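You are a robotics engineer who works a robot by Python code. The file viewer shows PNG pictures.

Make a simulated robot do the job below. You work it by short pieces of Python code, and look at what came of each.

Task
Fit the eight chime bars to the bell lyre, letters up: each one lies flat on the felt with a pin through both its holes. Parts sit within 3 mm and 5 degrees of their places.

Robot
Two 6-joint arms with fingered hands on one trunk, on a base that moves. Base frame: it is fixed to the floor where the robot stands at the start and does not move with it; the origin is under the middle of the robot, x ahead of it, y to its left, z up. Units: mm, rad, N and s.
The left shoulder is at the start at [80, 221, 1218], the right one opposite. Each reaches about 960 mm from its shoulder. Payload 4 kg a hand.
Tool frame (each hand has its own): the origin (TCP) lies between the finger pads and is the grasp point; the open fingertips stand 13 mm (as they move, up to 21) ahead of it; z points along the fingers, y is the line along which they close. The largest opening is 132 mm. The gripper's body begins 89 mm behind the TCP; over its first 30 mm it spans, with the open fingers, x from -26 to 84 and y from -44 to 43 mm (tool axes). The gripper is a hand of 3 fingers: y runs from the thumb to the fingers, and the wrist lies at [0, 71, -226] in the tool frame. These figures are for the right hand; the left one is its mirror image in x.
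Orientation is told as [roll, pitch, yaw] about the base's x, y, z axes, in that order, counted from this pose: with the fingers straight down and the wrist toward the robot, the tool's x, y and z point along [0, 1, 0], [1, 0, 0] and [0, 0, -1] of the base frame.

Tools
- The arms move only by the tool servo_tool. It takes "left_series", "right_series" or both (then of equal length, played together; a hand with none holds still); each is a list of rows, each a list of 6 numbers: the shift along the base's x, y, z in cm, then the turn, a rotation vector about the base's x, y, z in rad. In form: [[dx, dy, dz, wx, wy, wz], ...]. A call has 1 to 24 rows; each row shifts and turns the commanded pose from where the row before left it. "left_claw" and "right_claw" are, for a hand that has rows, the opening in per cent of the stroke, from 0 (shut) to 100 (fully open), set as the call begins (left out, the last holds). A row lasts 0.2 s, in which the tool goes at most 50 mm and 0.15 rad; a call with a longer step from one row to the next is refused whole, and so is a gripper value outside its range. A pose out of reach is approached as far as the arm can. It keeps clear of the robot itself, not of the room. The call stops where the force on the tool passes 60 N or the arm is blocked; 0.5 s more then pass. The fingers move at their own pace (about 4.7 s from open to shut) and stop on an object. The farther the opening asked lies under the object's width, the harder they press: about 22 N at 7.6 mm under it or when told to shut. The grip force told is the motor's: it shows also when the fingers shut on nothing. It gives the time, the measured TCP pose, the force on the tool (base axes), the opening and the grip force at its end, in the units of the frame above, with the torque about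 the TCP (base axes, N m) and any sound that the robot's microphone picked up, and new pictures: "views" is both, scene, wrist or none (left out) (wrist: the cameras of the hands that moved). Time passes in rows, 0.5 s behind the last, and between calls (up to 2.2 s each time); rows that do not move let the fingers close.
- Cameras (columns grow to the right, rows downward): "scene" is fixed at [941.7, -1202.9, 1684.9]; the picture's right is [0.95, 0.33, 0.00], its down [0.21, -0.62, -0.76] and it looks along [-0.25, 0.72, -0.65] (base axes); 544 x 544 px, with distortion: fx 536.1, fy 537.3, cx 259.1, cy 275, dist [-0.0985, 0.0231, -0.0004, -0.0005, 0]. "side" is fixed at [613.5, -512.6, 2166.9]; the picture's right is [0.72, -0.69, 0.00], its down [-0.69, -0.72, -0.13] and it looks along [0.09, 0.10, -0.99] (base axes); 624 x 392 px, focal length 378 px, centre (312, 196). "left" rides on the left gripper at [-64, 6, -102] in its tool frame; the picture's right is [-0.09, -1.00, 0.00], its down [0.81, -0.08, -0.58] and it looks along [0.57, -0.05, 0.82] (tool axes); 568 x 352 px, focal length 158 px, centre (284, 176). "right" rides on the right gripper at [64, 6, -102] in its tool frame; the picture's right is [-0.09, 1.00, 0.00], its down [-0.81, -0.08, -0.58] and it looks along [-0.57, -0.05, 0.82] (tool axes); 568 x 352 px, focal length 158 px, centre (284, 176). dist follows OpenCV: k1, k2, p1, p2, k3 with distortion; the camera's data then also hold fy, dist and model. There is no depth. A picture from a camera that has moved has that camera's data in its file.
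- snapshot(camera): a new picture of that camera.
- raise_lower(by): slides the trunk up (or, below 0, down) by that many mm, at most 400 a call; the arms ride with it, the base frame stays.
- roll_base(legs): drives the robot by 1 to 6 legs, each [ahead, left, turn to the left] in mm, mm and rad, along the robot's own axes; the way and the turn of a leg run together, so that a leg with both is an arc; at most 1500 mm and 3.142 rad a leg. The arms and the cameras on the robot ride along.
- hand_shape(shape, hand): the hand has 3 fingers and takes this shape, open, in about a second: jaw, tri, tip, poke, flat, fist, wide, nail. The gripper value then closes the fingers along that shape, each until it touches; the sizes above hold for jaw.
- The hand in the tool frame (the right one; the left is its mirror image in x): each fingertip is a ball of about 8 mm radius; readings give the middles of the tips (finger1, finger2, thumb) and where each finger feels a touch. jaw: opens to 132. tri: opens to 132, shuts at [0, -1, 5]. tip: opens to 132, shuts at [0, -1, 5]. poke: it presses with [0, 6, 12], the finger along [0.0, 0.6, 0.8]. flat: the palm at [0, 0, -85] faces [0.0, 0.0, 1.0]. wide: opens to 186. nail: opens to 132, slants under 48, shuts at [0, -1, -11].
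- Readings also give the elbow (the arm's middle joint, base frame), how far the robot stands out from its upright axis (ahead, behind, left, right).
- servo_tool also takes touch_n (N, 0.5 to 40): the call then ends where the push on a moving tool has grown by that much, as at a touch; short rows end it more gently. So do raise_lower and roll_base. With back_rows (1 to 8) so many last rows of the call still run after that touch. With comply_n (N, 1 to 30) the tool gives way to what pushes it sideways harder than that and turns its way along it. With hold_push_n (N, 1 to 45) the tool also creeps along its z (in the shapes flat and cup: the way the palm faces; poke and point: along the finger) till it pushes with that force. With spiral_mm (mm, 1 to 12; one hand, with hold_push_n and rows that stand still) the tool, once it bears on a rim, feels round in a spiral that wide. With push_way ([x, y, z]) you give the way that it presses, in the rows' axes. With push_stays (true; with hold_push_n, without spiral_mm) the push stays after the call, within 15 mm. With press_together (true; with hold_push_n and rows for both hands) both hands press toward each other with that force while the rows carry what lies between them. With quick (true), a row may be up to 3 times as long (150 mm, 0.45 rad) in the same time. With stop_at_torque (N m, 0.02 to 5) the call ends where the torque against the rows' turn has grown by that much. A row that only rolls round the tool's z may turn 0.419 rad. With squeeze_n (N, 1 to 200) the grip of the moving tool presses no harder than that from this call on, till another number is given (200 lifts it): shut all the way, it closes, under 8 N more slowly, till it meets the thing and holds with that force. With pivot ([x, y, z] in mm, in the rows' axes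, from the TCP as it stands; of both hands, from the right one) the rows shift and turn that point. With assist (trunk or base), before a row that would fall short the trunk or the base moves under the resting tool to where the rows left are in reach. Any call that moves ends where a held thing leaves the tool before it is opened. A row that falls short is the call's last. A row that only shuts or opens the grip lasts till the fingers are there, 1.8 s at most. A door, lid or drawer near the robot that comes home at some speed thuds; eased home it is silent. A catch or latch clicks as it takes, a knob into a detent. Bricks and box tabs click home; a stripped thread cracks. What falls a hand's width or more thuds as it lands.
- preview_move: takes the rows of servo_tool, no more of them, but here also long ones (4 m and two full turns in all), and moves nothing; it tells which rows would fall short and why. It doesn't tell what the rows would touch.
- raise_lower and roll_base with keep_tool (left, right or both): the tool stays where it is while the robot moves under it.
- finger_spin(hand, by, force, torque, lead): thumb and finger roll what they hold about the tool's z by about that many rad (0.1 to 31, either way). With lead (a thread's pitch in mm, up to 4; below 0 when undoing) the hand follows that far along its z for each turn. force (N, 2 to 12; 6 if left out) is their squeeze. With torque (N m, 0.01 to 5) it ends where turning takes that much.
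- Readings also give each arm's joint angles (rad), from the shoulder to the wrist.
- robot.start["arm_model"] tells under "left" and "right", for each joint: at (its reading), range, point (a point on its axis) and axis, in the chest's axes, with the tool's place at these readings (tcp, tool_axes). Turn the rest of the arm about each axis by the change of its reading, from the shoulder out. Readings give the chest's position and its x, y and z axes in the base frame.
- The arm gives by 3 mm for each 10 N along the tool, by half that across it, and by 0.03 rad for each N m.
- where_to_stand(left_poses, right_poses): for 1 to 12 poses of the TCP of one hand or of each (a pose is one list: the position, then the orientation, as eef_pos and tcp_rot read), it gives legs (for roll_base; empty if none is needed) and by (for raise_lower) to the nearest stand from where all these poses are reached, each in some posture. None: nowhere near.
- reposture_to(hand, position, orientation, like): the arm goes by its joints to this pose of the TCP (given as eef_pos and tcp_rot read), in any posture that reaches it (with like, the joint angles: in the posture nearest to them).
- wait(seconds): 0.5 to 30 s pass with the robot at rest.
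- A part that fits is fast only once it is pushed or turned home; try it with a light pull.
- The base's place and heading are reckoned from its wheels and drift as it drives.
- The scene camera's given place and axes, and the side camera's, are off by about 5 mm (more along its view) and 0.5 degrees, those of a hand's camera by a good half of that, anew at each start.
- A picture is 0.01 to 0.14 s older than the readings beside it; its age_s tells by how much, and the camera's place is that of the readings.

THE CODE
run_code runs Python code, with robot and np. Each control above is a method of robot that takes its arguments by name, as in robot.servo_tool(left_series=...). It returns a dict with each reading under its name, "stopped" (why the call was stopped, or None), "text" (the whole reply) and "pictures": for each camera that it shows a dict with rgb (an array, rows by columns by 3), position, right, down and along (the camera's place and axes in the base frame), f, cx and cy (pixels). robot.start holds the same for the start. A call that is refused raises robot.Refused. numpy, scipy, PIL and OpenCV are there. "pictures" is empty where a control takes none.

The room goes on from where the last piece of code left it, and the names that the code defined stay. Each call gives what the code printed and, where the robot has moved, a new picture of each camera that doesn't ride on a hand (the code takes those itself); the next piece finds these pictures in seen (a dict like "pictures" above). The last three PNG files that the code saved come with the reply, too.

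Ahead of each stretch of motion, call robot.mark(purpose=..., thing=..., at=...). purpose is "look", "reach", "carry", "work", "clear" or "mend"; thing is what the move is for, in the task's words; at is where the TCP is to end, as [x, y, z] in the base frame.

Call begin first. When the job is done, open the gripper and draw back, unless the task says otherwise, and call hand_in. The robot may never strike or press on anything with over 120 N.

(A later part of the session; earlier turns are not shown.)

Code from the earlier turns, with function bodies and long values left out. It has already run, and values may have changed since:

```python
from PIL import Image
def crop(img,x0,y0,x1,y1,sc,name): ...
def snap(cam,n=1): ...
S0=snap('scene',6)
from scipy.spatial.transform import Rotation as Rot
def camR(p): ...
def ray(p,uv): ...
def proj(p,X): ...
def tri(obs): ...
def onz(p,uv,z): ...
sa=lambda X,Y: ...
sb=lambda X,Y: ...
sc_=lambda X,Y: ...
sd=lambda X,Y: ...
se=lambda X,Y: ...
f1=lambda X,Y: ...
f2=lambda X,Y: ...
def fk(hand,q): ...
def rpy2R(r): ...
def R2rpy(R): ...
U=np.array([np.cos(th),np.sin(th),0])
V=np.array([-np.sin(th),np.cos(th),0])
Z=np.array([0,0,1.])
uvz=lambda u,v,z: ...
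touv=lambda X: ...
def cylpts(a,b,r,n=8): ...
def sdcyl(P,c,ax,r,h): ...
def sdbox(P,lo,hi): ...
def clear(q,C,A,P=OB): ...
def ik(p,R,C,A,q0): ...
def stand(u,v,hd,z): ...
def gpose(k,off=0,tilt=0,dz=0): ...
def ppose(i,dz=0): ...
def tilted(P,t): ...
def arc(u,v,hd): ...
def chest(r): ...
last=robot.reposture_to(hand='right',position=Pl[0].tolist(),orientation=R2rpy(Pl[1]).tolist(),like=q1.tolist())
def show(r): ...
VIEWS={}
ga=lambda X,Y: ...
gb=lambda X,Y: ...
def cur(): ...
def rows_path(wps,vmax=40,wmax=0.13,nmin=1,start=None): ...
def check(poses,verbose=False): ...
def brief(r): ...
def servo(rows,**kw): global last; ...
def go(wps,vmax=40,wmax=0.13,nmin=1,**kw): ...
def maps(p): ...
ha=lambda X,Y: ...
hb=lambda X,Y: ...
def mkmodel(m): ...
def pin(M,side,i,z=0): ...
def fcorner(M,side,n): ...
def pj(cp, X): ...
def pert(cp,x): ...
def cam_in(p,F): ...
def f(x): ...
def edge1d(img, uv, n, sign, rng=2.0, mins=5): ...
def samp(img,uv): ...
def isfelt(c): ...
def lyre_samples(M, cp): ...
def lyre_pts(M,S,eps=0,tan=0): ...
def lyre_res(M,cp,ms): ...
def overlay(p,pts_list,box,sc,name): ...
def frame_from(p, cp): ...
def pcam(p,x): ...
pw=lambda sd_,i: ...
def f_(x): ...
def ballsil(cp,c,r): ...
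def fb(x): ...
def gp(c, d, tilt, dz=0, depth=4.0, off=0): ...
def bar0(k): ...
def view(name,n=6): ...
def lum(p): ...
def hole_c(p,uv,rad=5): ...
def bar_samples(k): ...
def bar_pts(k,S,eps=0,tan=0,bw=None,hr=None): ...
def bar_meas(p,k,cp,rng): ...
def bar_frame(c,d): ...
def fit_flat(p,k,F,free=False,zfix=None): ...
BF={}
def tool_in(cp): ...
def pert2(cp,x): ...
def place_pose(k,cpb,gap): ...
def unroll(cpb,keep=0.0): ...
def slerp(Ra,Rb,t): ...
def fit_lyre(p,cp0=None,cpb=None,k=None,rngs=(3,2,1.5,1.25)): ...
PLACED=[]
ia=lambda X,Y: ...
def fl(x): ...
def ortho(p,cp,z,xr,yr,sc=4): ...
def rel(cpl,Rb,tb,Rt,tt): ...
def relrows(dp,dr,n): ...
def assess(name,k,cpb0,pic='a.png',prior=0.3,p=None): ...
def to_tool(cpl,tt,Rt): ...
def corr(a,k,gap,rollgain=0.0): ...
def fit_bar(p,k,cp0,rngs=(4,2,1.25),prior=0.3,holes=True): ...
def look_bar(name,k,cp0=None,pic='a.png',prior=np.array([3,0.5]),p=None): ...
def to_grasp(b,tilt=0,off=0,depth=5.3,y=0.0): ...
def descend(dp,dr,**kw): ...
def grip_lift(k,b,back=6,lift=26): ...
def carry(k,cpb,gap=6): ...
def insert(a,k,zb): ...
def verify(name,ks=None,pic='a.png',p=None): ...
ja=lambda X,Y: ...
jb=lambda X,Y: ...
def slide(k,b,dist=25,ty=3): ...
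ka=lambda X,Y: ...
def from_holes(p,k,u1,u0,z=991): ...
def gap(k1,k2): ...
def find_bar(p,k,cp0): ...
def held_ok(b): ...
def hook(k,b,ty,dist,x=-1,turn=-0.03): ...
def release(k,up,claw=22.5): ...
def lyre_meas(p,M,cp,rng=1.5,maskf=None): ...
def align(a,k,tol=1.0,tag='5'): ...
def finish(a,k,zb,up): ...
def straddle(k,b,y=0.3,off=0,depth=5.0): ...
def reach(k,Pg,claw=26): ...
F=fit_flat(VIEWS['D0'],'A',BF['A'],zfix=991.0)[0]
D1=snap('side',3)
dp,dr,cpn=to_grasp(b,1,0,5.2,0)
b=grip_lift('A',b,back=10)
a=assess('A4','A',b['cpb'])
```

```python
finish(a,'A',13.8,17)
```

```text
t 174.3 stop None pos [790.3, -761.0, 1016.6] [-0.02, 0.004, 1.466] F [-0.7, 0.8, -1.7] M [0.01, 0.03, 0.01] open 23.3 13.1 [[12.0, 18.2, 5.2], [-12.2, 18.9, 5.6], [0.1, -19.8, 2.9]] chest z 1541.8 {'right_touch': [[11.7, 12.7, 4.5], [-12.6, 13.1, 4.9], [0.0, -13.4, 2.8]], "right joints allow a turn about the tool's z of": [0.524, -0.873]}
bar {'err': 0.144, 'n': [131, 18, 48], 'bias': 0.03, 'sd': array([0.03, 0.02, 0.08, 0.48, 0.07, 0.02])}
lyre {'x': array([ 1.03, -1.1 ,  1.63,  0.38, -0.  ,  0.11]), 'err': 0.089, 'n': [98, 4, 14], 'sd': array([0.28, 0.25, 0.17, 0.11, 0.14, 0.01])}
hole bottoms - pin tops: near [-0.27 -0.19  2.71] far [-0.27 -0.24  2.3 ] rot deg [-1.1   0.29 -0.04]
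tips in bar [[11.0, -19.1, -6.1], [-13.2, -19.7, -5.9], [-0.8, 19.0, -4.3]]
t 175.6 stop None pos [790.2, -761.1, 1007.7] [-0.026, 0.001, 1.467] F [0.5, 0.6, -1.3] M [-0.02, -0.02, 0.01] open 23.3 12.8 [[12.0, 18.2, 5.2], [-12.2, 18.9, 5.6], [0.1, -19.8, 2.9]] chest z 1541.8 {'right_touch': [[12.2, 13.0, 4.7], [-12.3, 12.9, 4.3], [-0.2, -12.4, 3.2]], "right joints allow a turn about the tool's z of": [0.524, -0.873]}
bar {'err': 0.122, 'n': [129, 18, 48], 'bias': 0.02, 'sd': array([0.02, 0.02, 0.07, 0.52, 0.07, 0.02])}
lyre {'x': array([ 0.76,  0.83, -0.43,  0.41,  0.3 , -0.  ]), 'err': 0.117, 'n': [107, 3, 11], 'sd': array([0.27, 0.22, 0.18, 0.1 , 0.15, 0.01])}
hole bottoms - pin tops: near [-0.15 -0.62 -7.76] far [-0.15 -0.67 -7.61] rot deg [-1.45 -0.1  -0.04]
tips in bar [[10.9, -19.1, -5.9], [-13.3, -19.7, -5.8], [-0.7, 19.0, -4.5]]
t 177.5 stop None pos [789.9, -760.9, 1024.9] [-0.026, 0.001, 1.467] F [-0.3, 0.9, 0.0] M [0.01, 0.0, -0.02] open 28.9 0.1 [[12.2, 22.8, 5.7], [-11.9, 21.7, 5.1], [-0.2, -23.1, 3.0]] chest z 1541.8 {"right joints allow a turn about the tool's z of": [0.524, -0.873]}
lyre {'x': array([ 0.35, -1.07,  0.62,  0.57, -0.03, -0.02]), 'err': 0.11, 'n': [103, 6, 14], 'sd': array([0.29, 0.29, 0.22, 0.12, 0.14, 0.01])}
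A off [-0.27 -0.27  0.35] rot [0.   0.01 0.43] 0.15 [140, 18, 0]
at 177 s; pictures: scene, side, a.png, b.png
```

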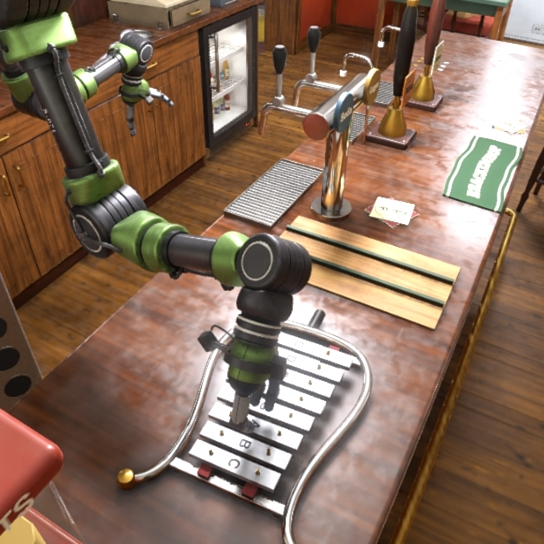

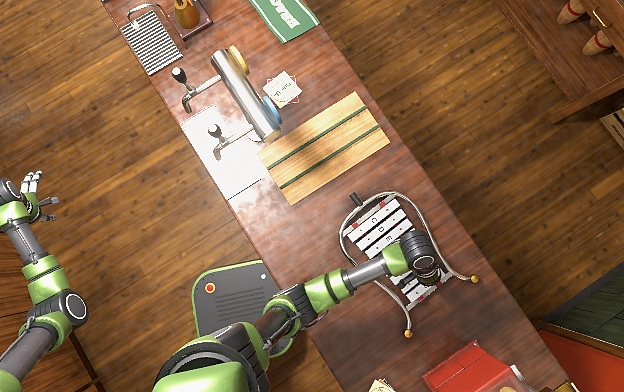

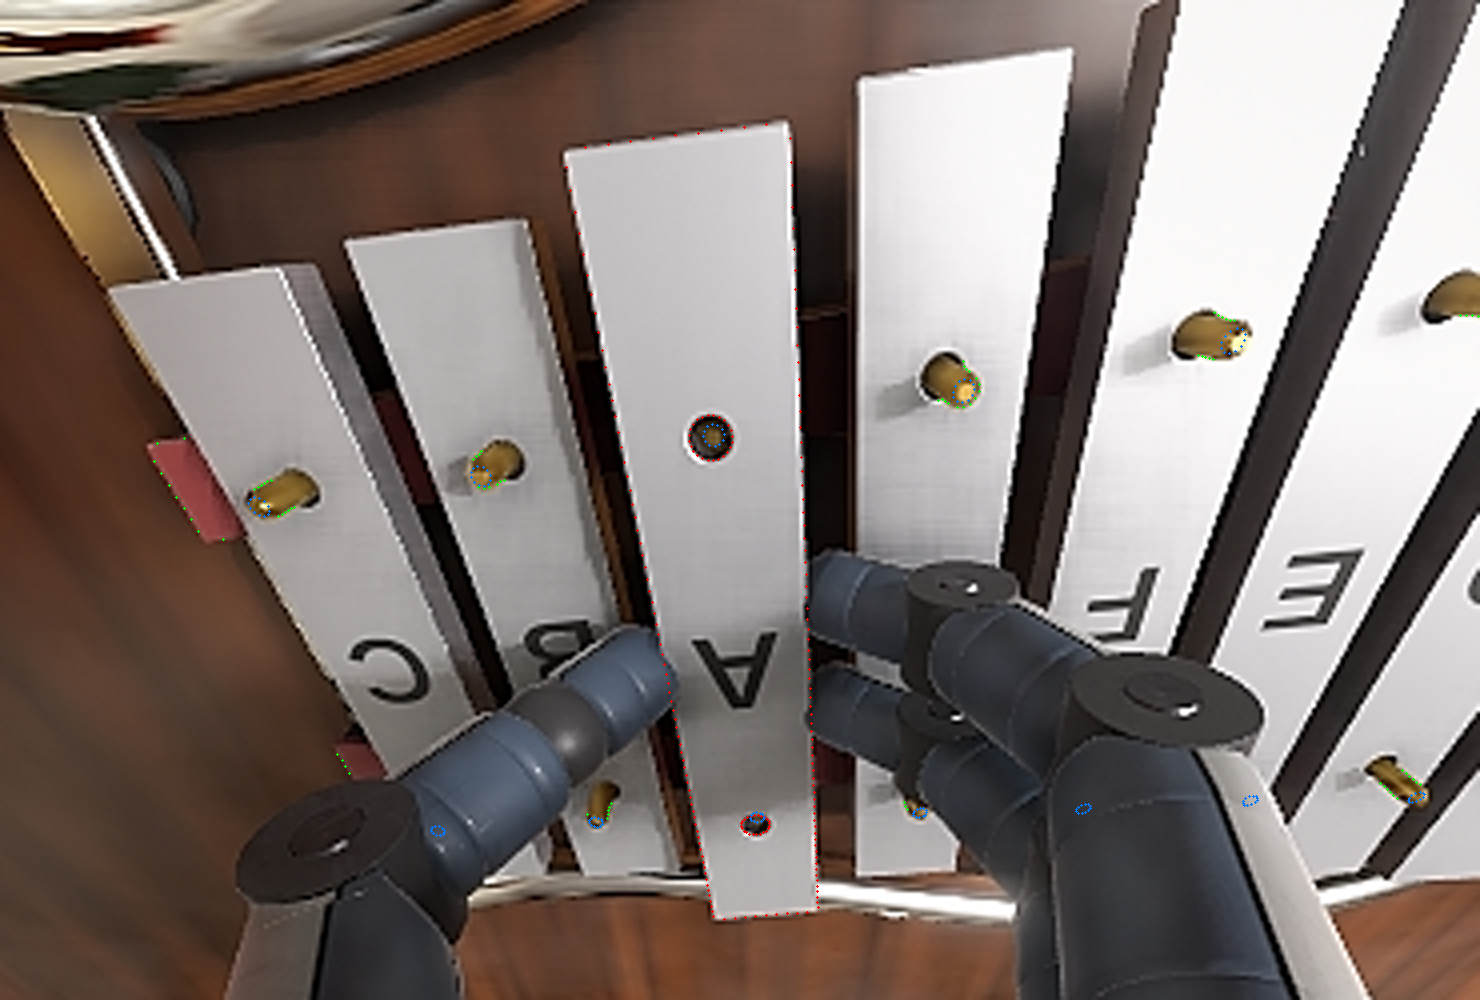

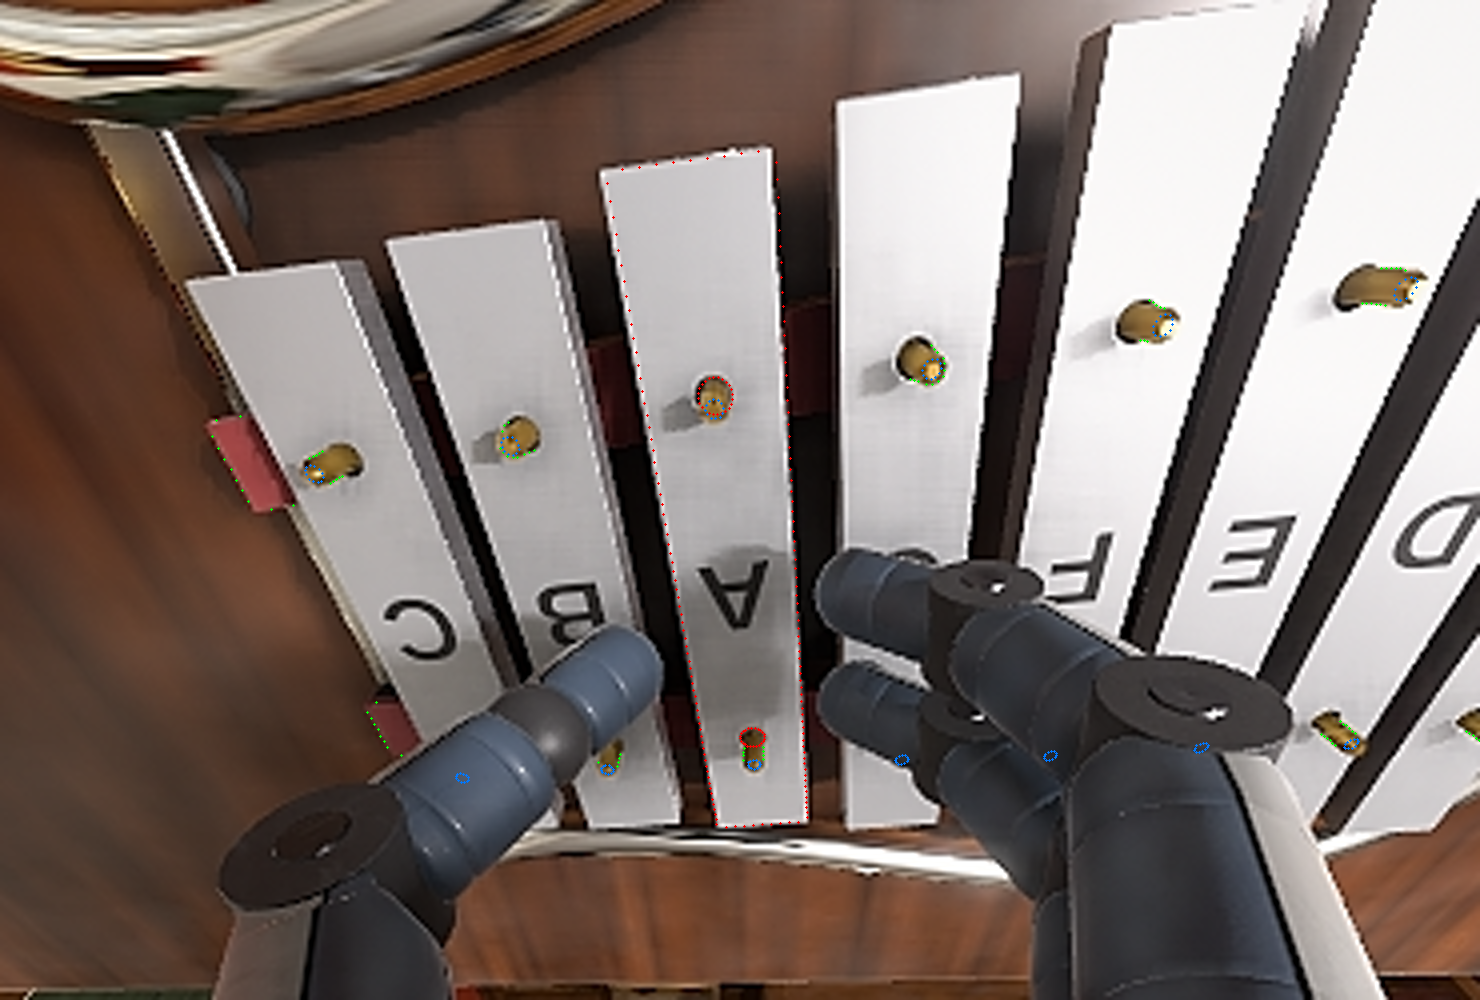

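```python
p0,R0_=cur();Re=Rot.from_euler('z',0.35).as_matrix()@R0_;pe=p0+Z*110-U*130+V*20
robot.mark(purpose='clear',thing='bell lyre',at=pe.round().tolist())
go([(p0+Z*45-U*10,slerp(R0_,Re,0.15)),(pe,Re)],vmax=25,nmin=12,right_claw=100)
S2=snap('scene',4);D2=snap('side',4);p=view('end')
crop(S2['rgb'],170,305,380,515,6,'a.png');crop(p['rgb'],0,0,568,352,3,'b.png')
df=np.abs(S2['avg']-S0['avg']).mean(2)
Image.fromarray(np.hstack([S0['rgb'],S2['rgb'],np.repeat(np.clip(df*3,0,255).astype(np.uint8)[...,None],3,2)])).save('c.png')
for nm,ks in(('E7',['C','D','E']),('G7',['E','F','G']),('A7',['G','A','B'])):
    sv=list(PLACED);PLACED[:]=sv[:sv.index(nm[0])+1];verify(nm,ks,pic=None,p=VIEWS[nm]);PLACED[:]=sv
```

```text
rows 12 clearance,margin (np.float64(370.4), np.float64(0.19))
t 180.8 stop None pos [666.7, -716.4, 1135.3] [-0.02, 0.002, 1.815] F [0.3, 0.2, -0.3] M [0.01, 0.0, 0.0] open 131.9 0.0 [[12.0, 73.6, 4.6], [-11.7, 74.3, 5.3], [-0.3, -74.7, 3.6]] chest z 1542.6 {"right joints allow a turn about the tool's z of": [0.349, -0.349]}
lyre {'x': array([-0.36, -0.86, -0.86,  0.23,  0.02, -0.07]), 'err': 0.124, 'n': [189, 76, 18], 'sd': array([0.13, 0.09, 0.08, 0.03, 0.06, 0.01])}
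C off [1.19 0.19 0.82] rot [-0.    0.02 -0.24] 0.121 [62, 4, 0]
D off [-1.07 -0.21  0.99] rot [-0.    0.15  0.14] 0.128 [97, 9, 0]
E off [ 0.58 -0.01 -0.44] rot [-0.   -0.02  0.37] 0.131 [140, 18, 0]
lyre {'x': array([ 0.06, -0.27, -1.32,  0.13, -0.01, -0.06]), 'err': 0.107, 'n': [127, 25, 22], 'sd': array([0.13, 0.09, 0.08, 0.03, 0.06, 0.01])}
E off [-0.21 -0.34  0.77] rot [-0.    0.04  0.31] 0.118 [76, 1, 0]
F off [ 0.59  0.86 -0.46] rot [ 0.   -0.17 -0.17] 0.079 [91, 18, 0]
G off [-0.25  0.11 -0.57] rot [-0.    0.03  0.73] 0.135 [140, 18, 0]
lyre {'x': array([ 0.35, -1.07,  0.62,  0.57, -0.03, -0.02]), 'err': 0.11, 'n': [103, 6, 14], 'sd': array([0.29, 0.29, 0.22, 0.12, 0.14, 0.01])}
G off [-0.16  0.13  0.59] rot [ 0.   -0.04  0.71] 0.191 [86, 18, 0]
A off [-0.27 -0.27  0.35] rot [0.   0.01 0.43] 0.15 [140, 18, 0]
B off [ 0.61 -0.79  0.07] rot [ 0.    0.07 -0.03] 0.109 [107, 17, 0]
at 181 s; pictures: scene, side, a.png, b.png, c.png
```

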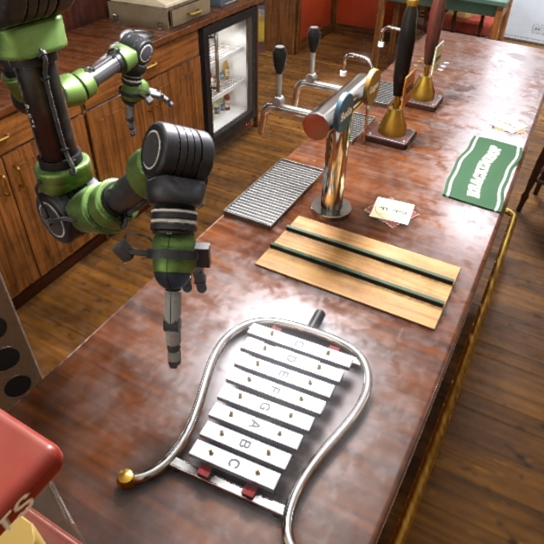

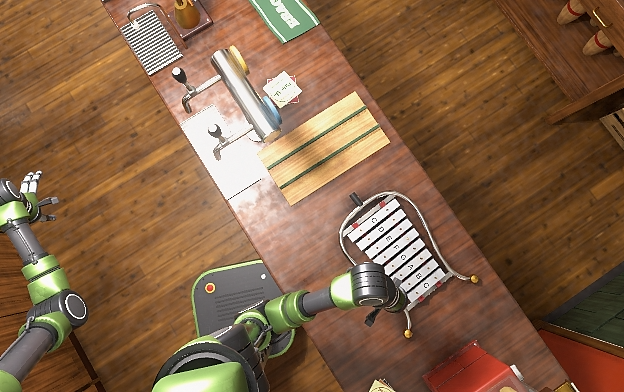

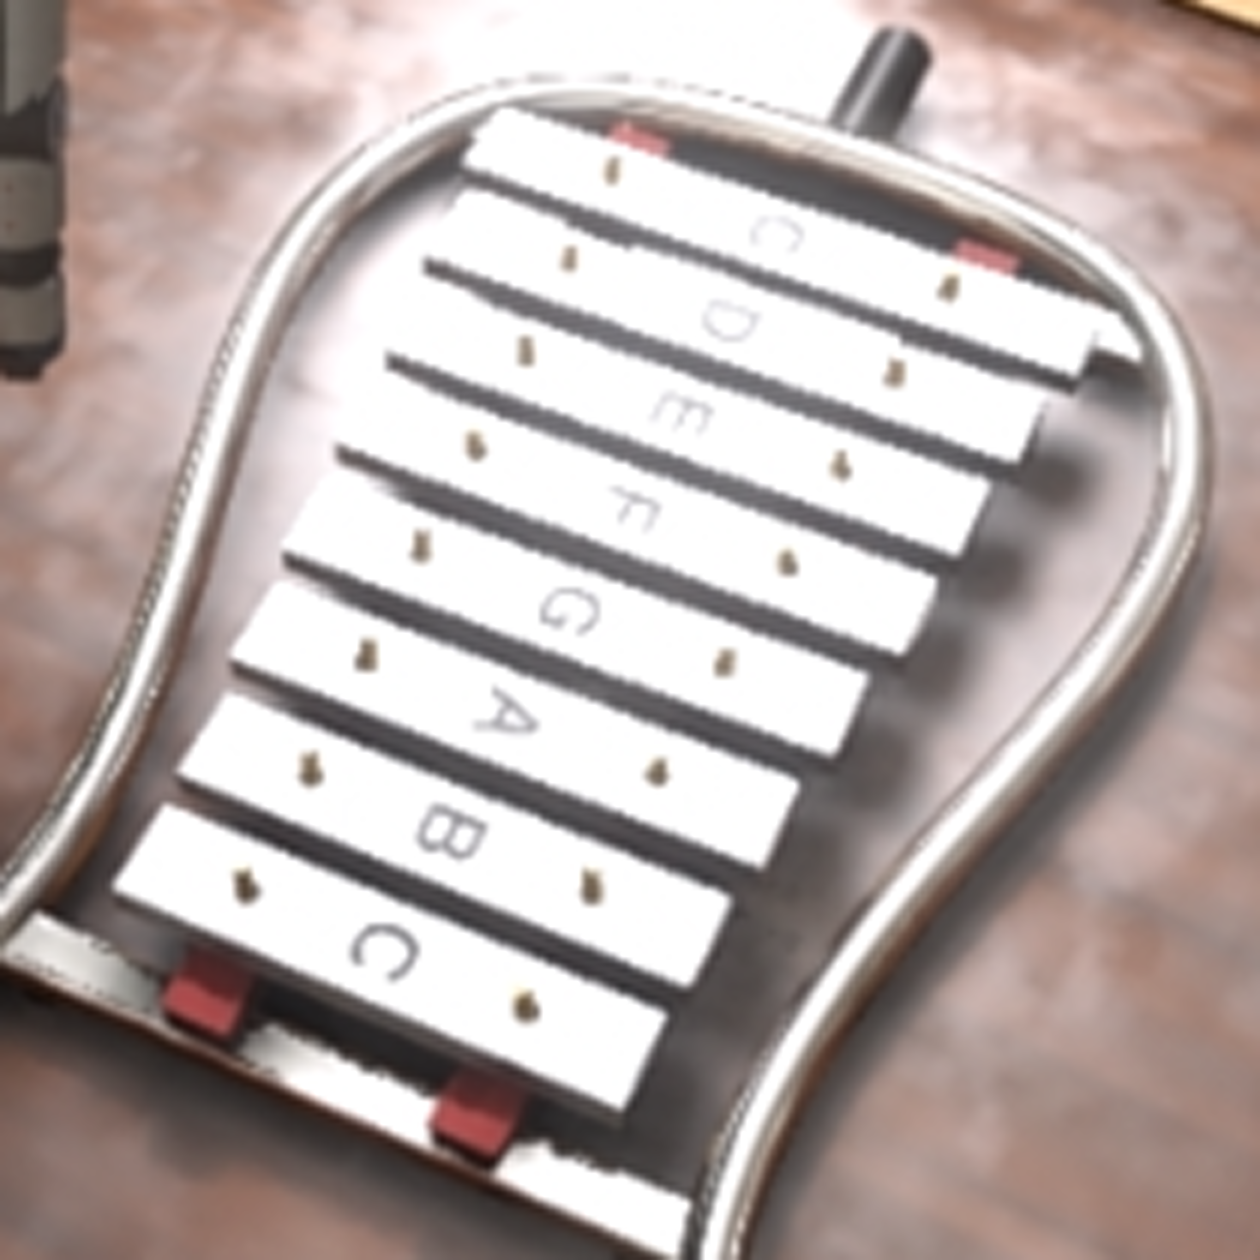

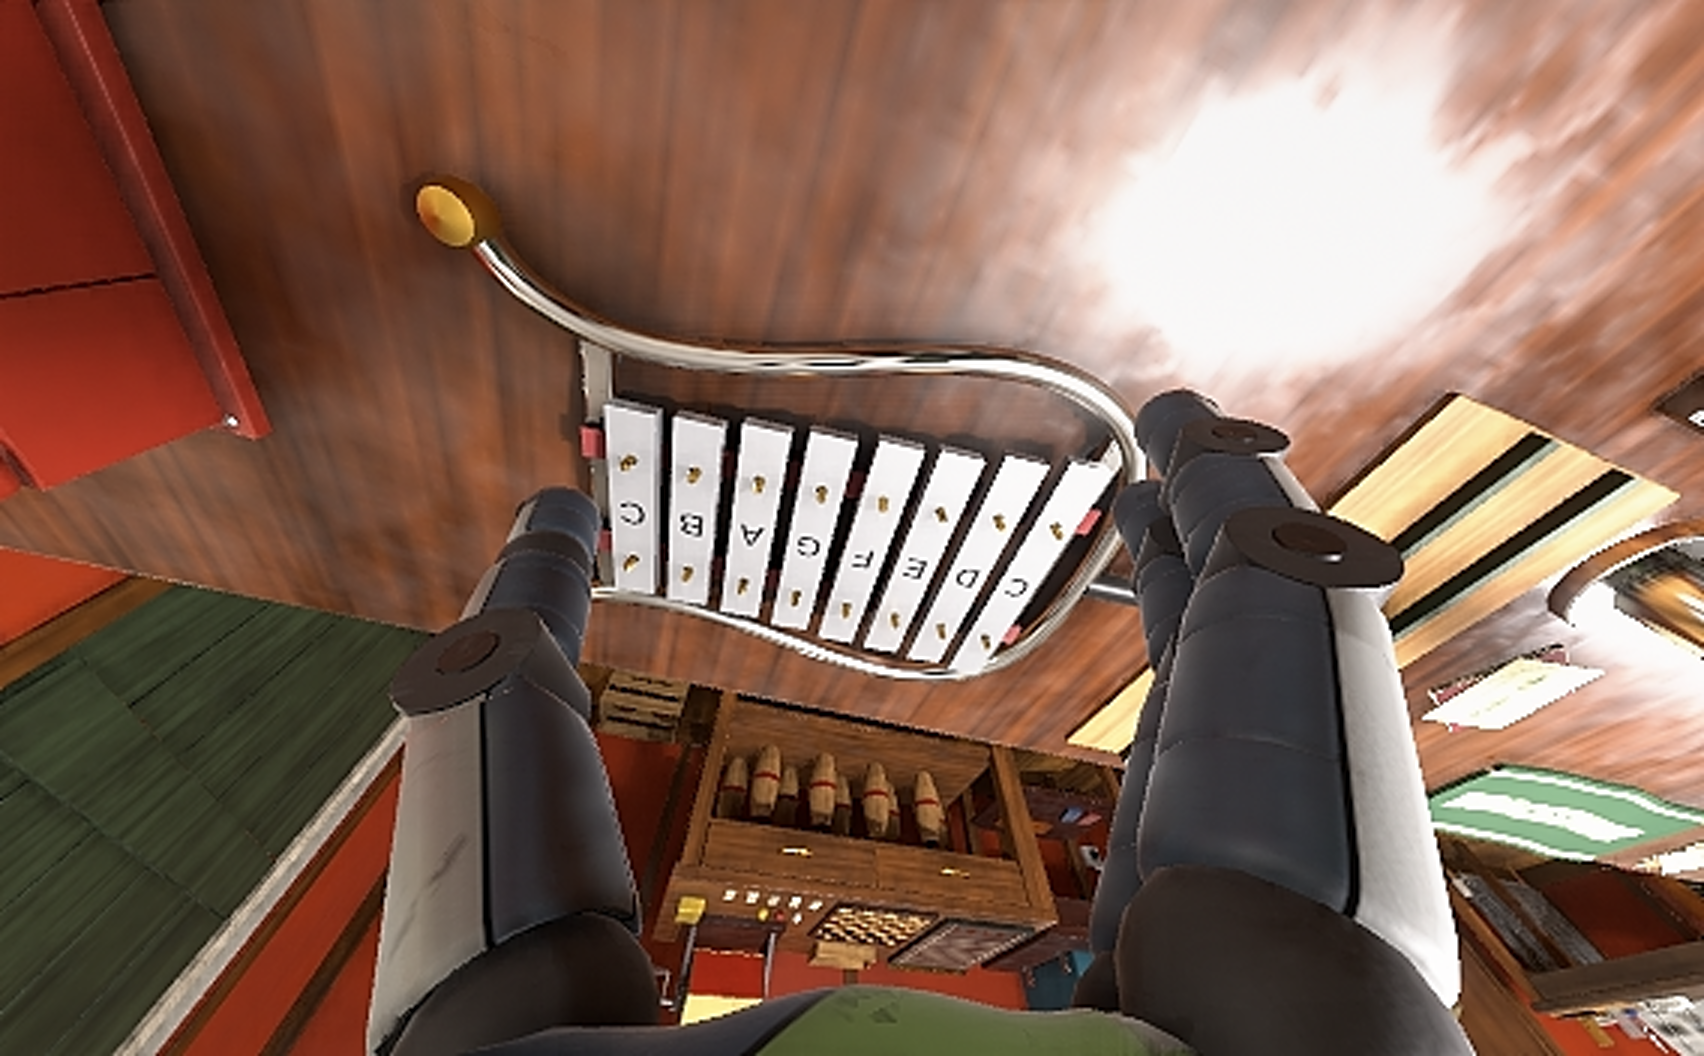

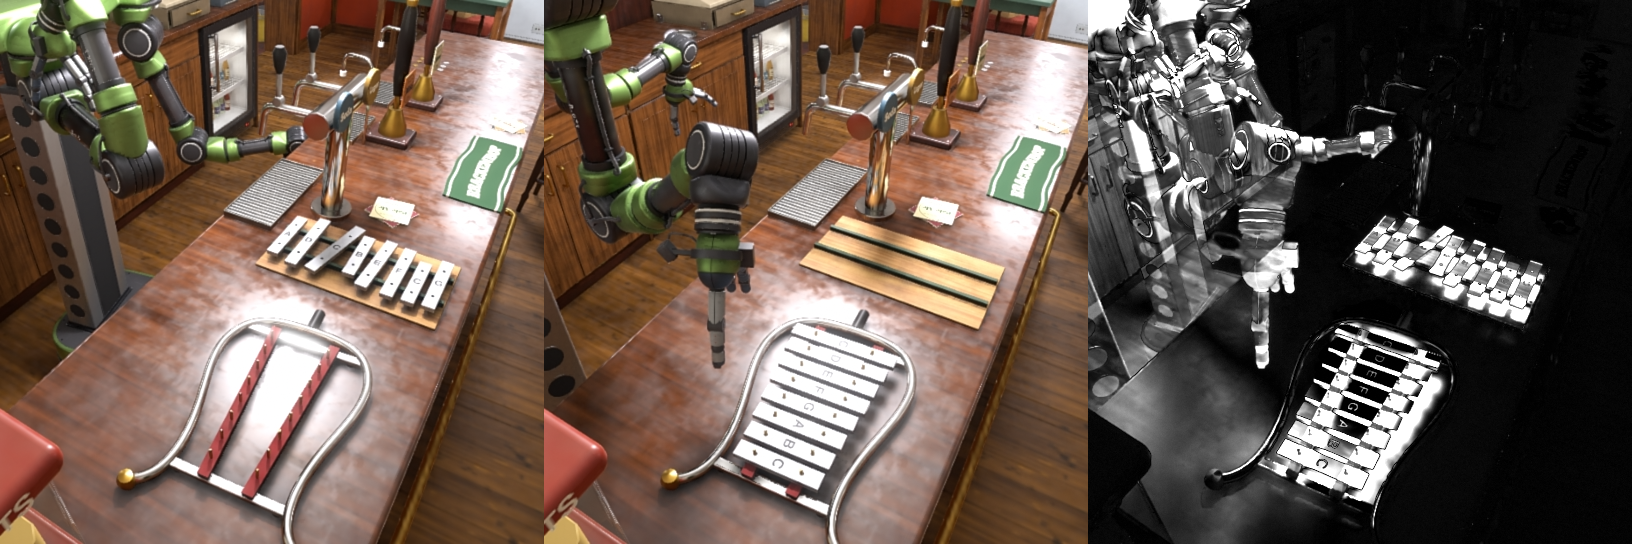

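Request:
hand_in()

```text
Handed in.
```

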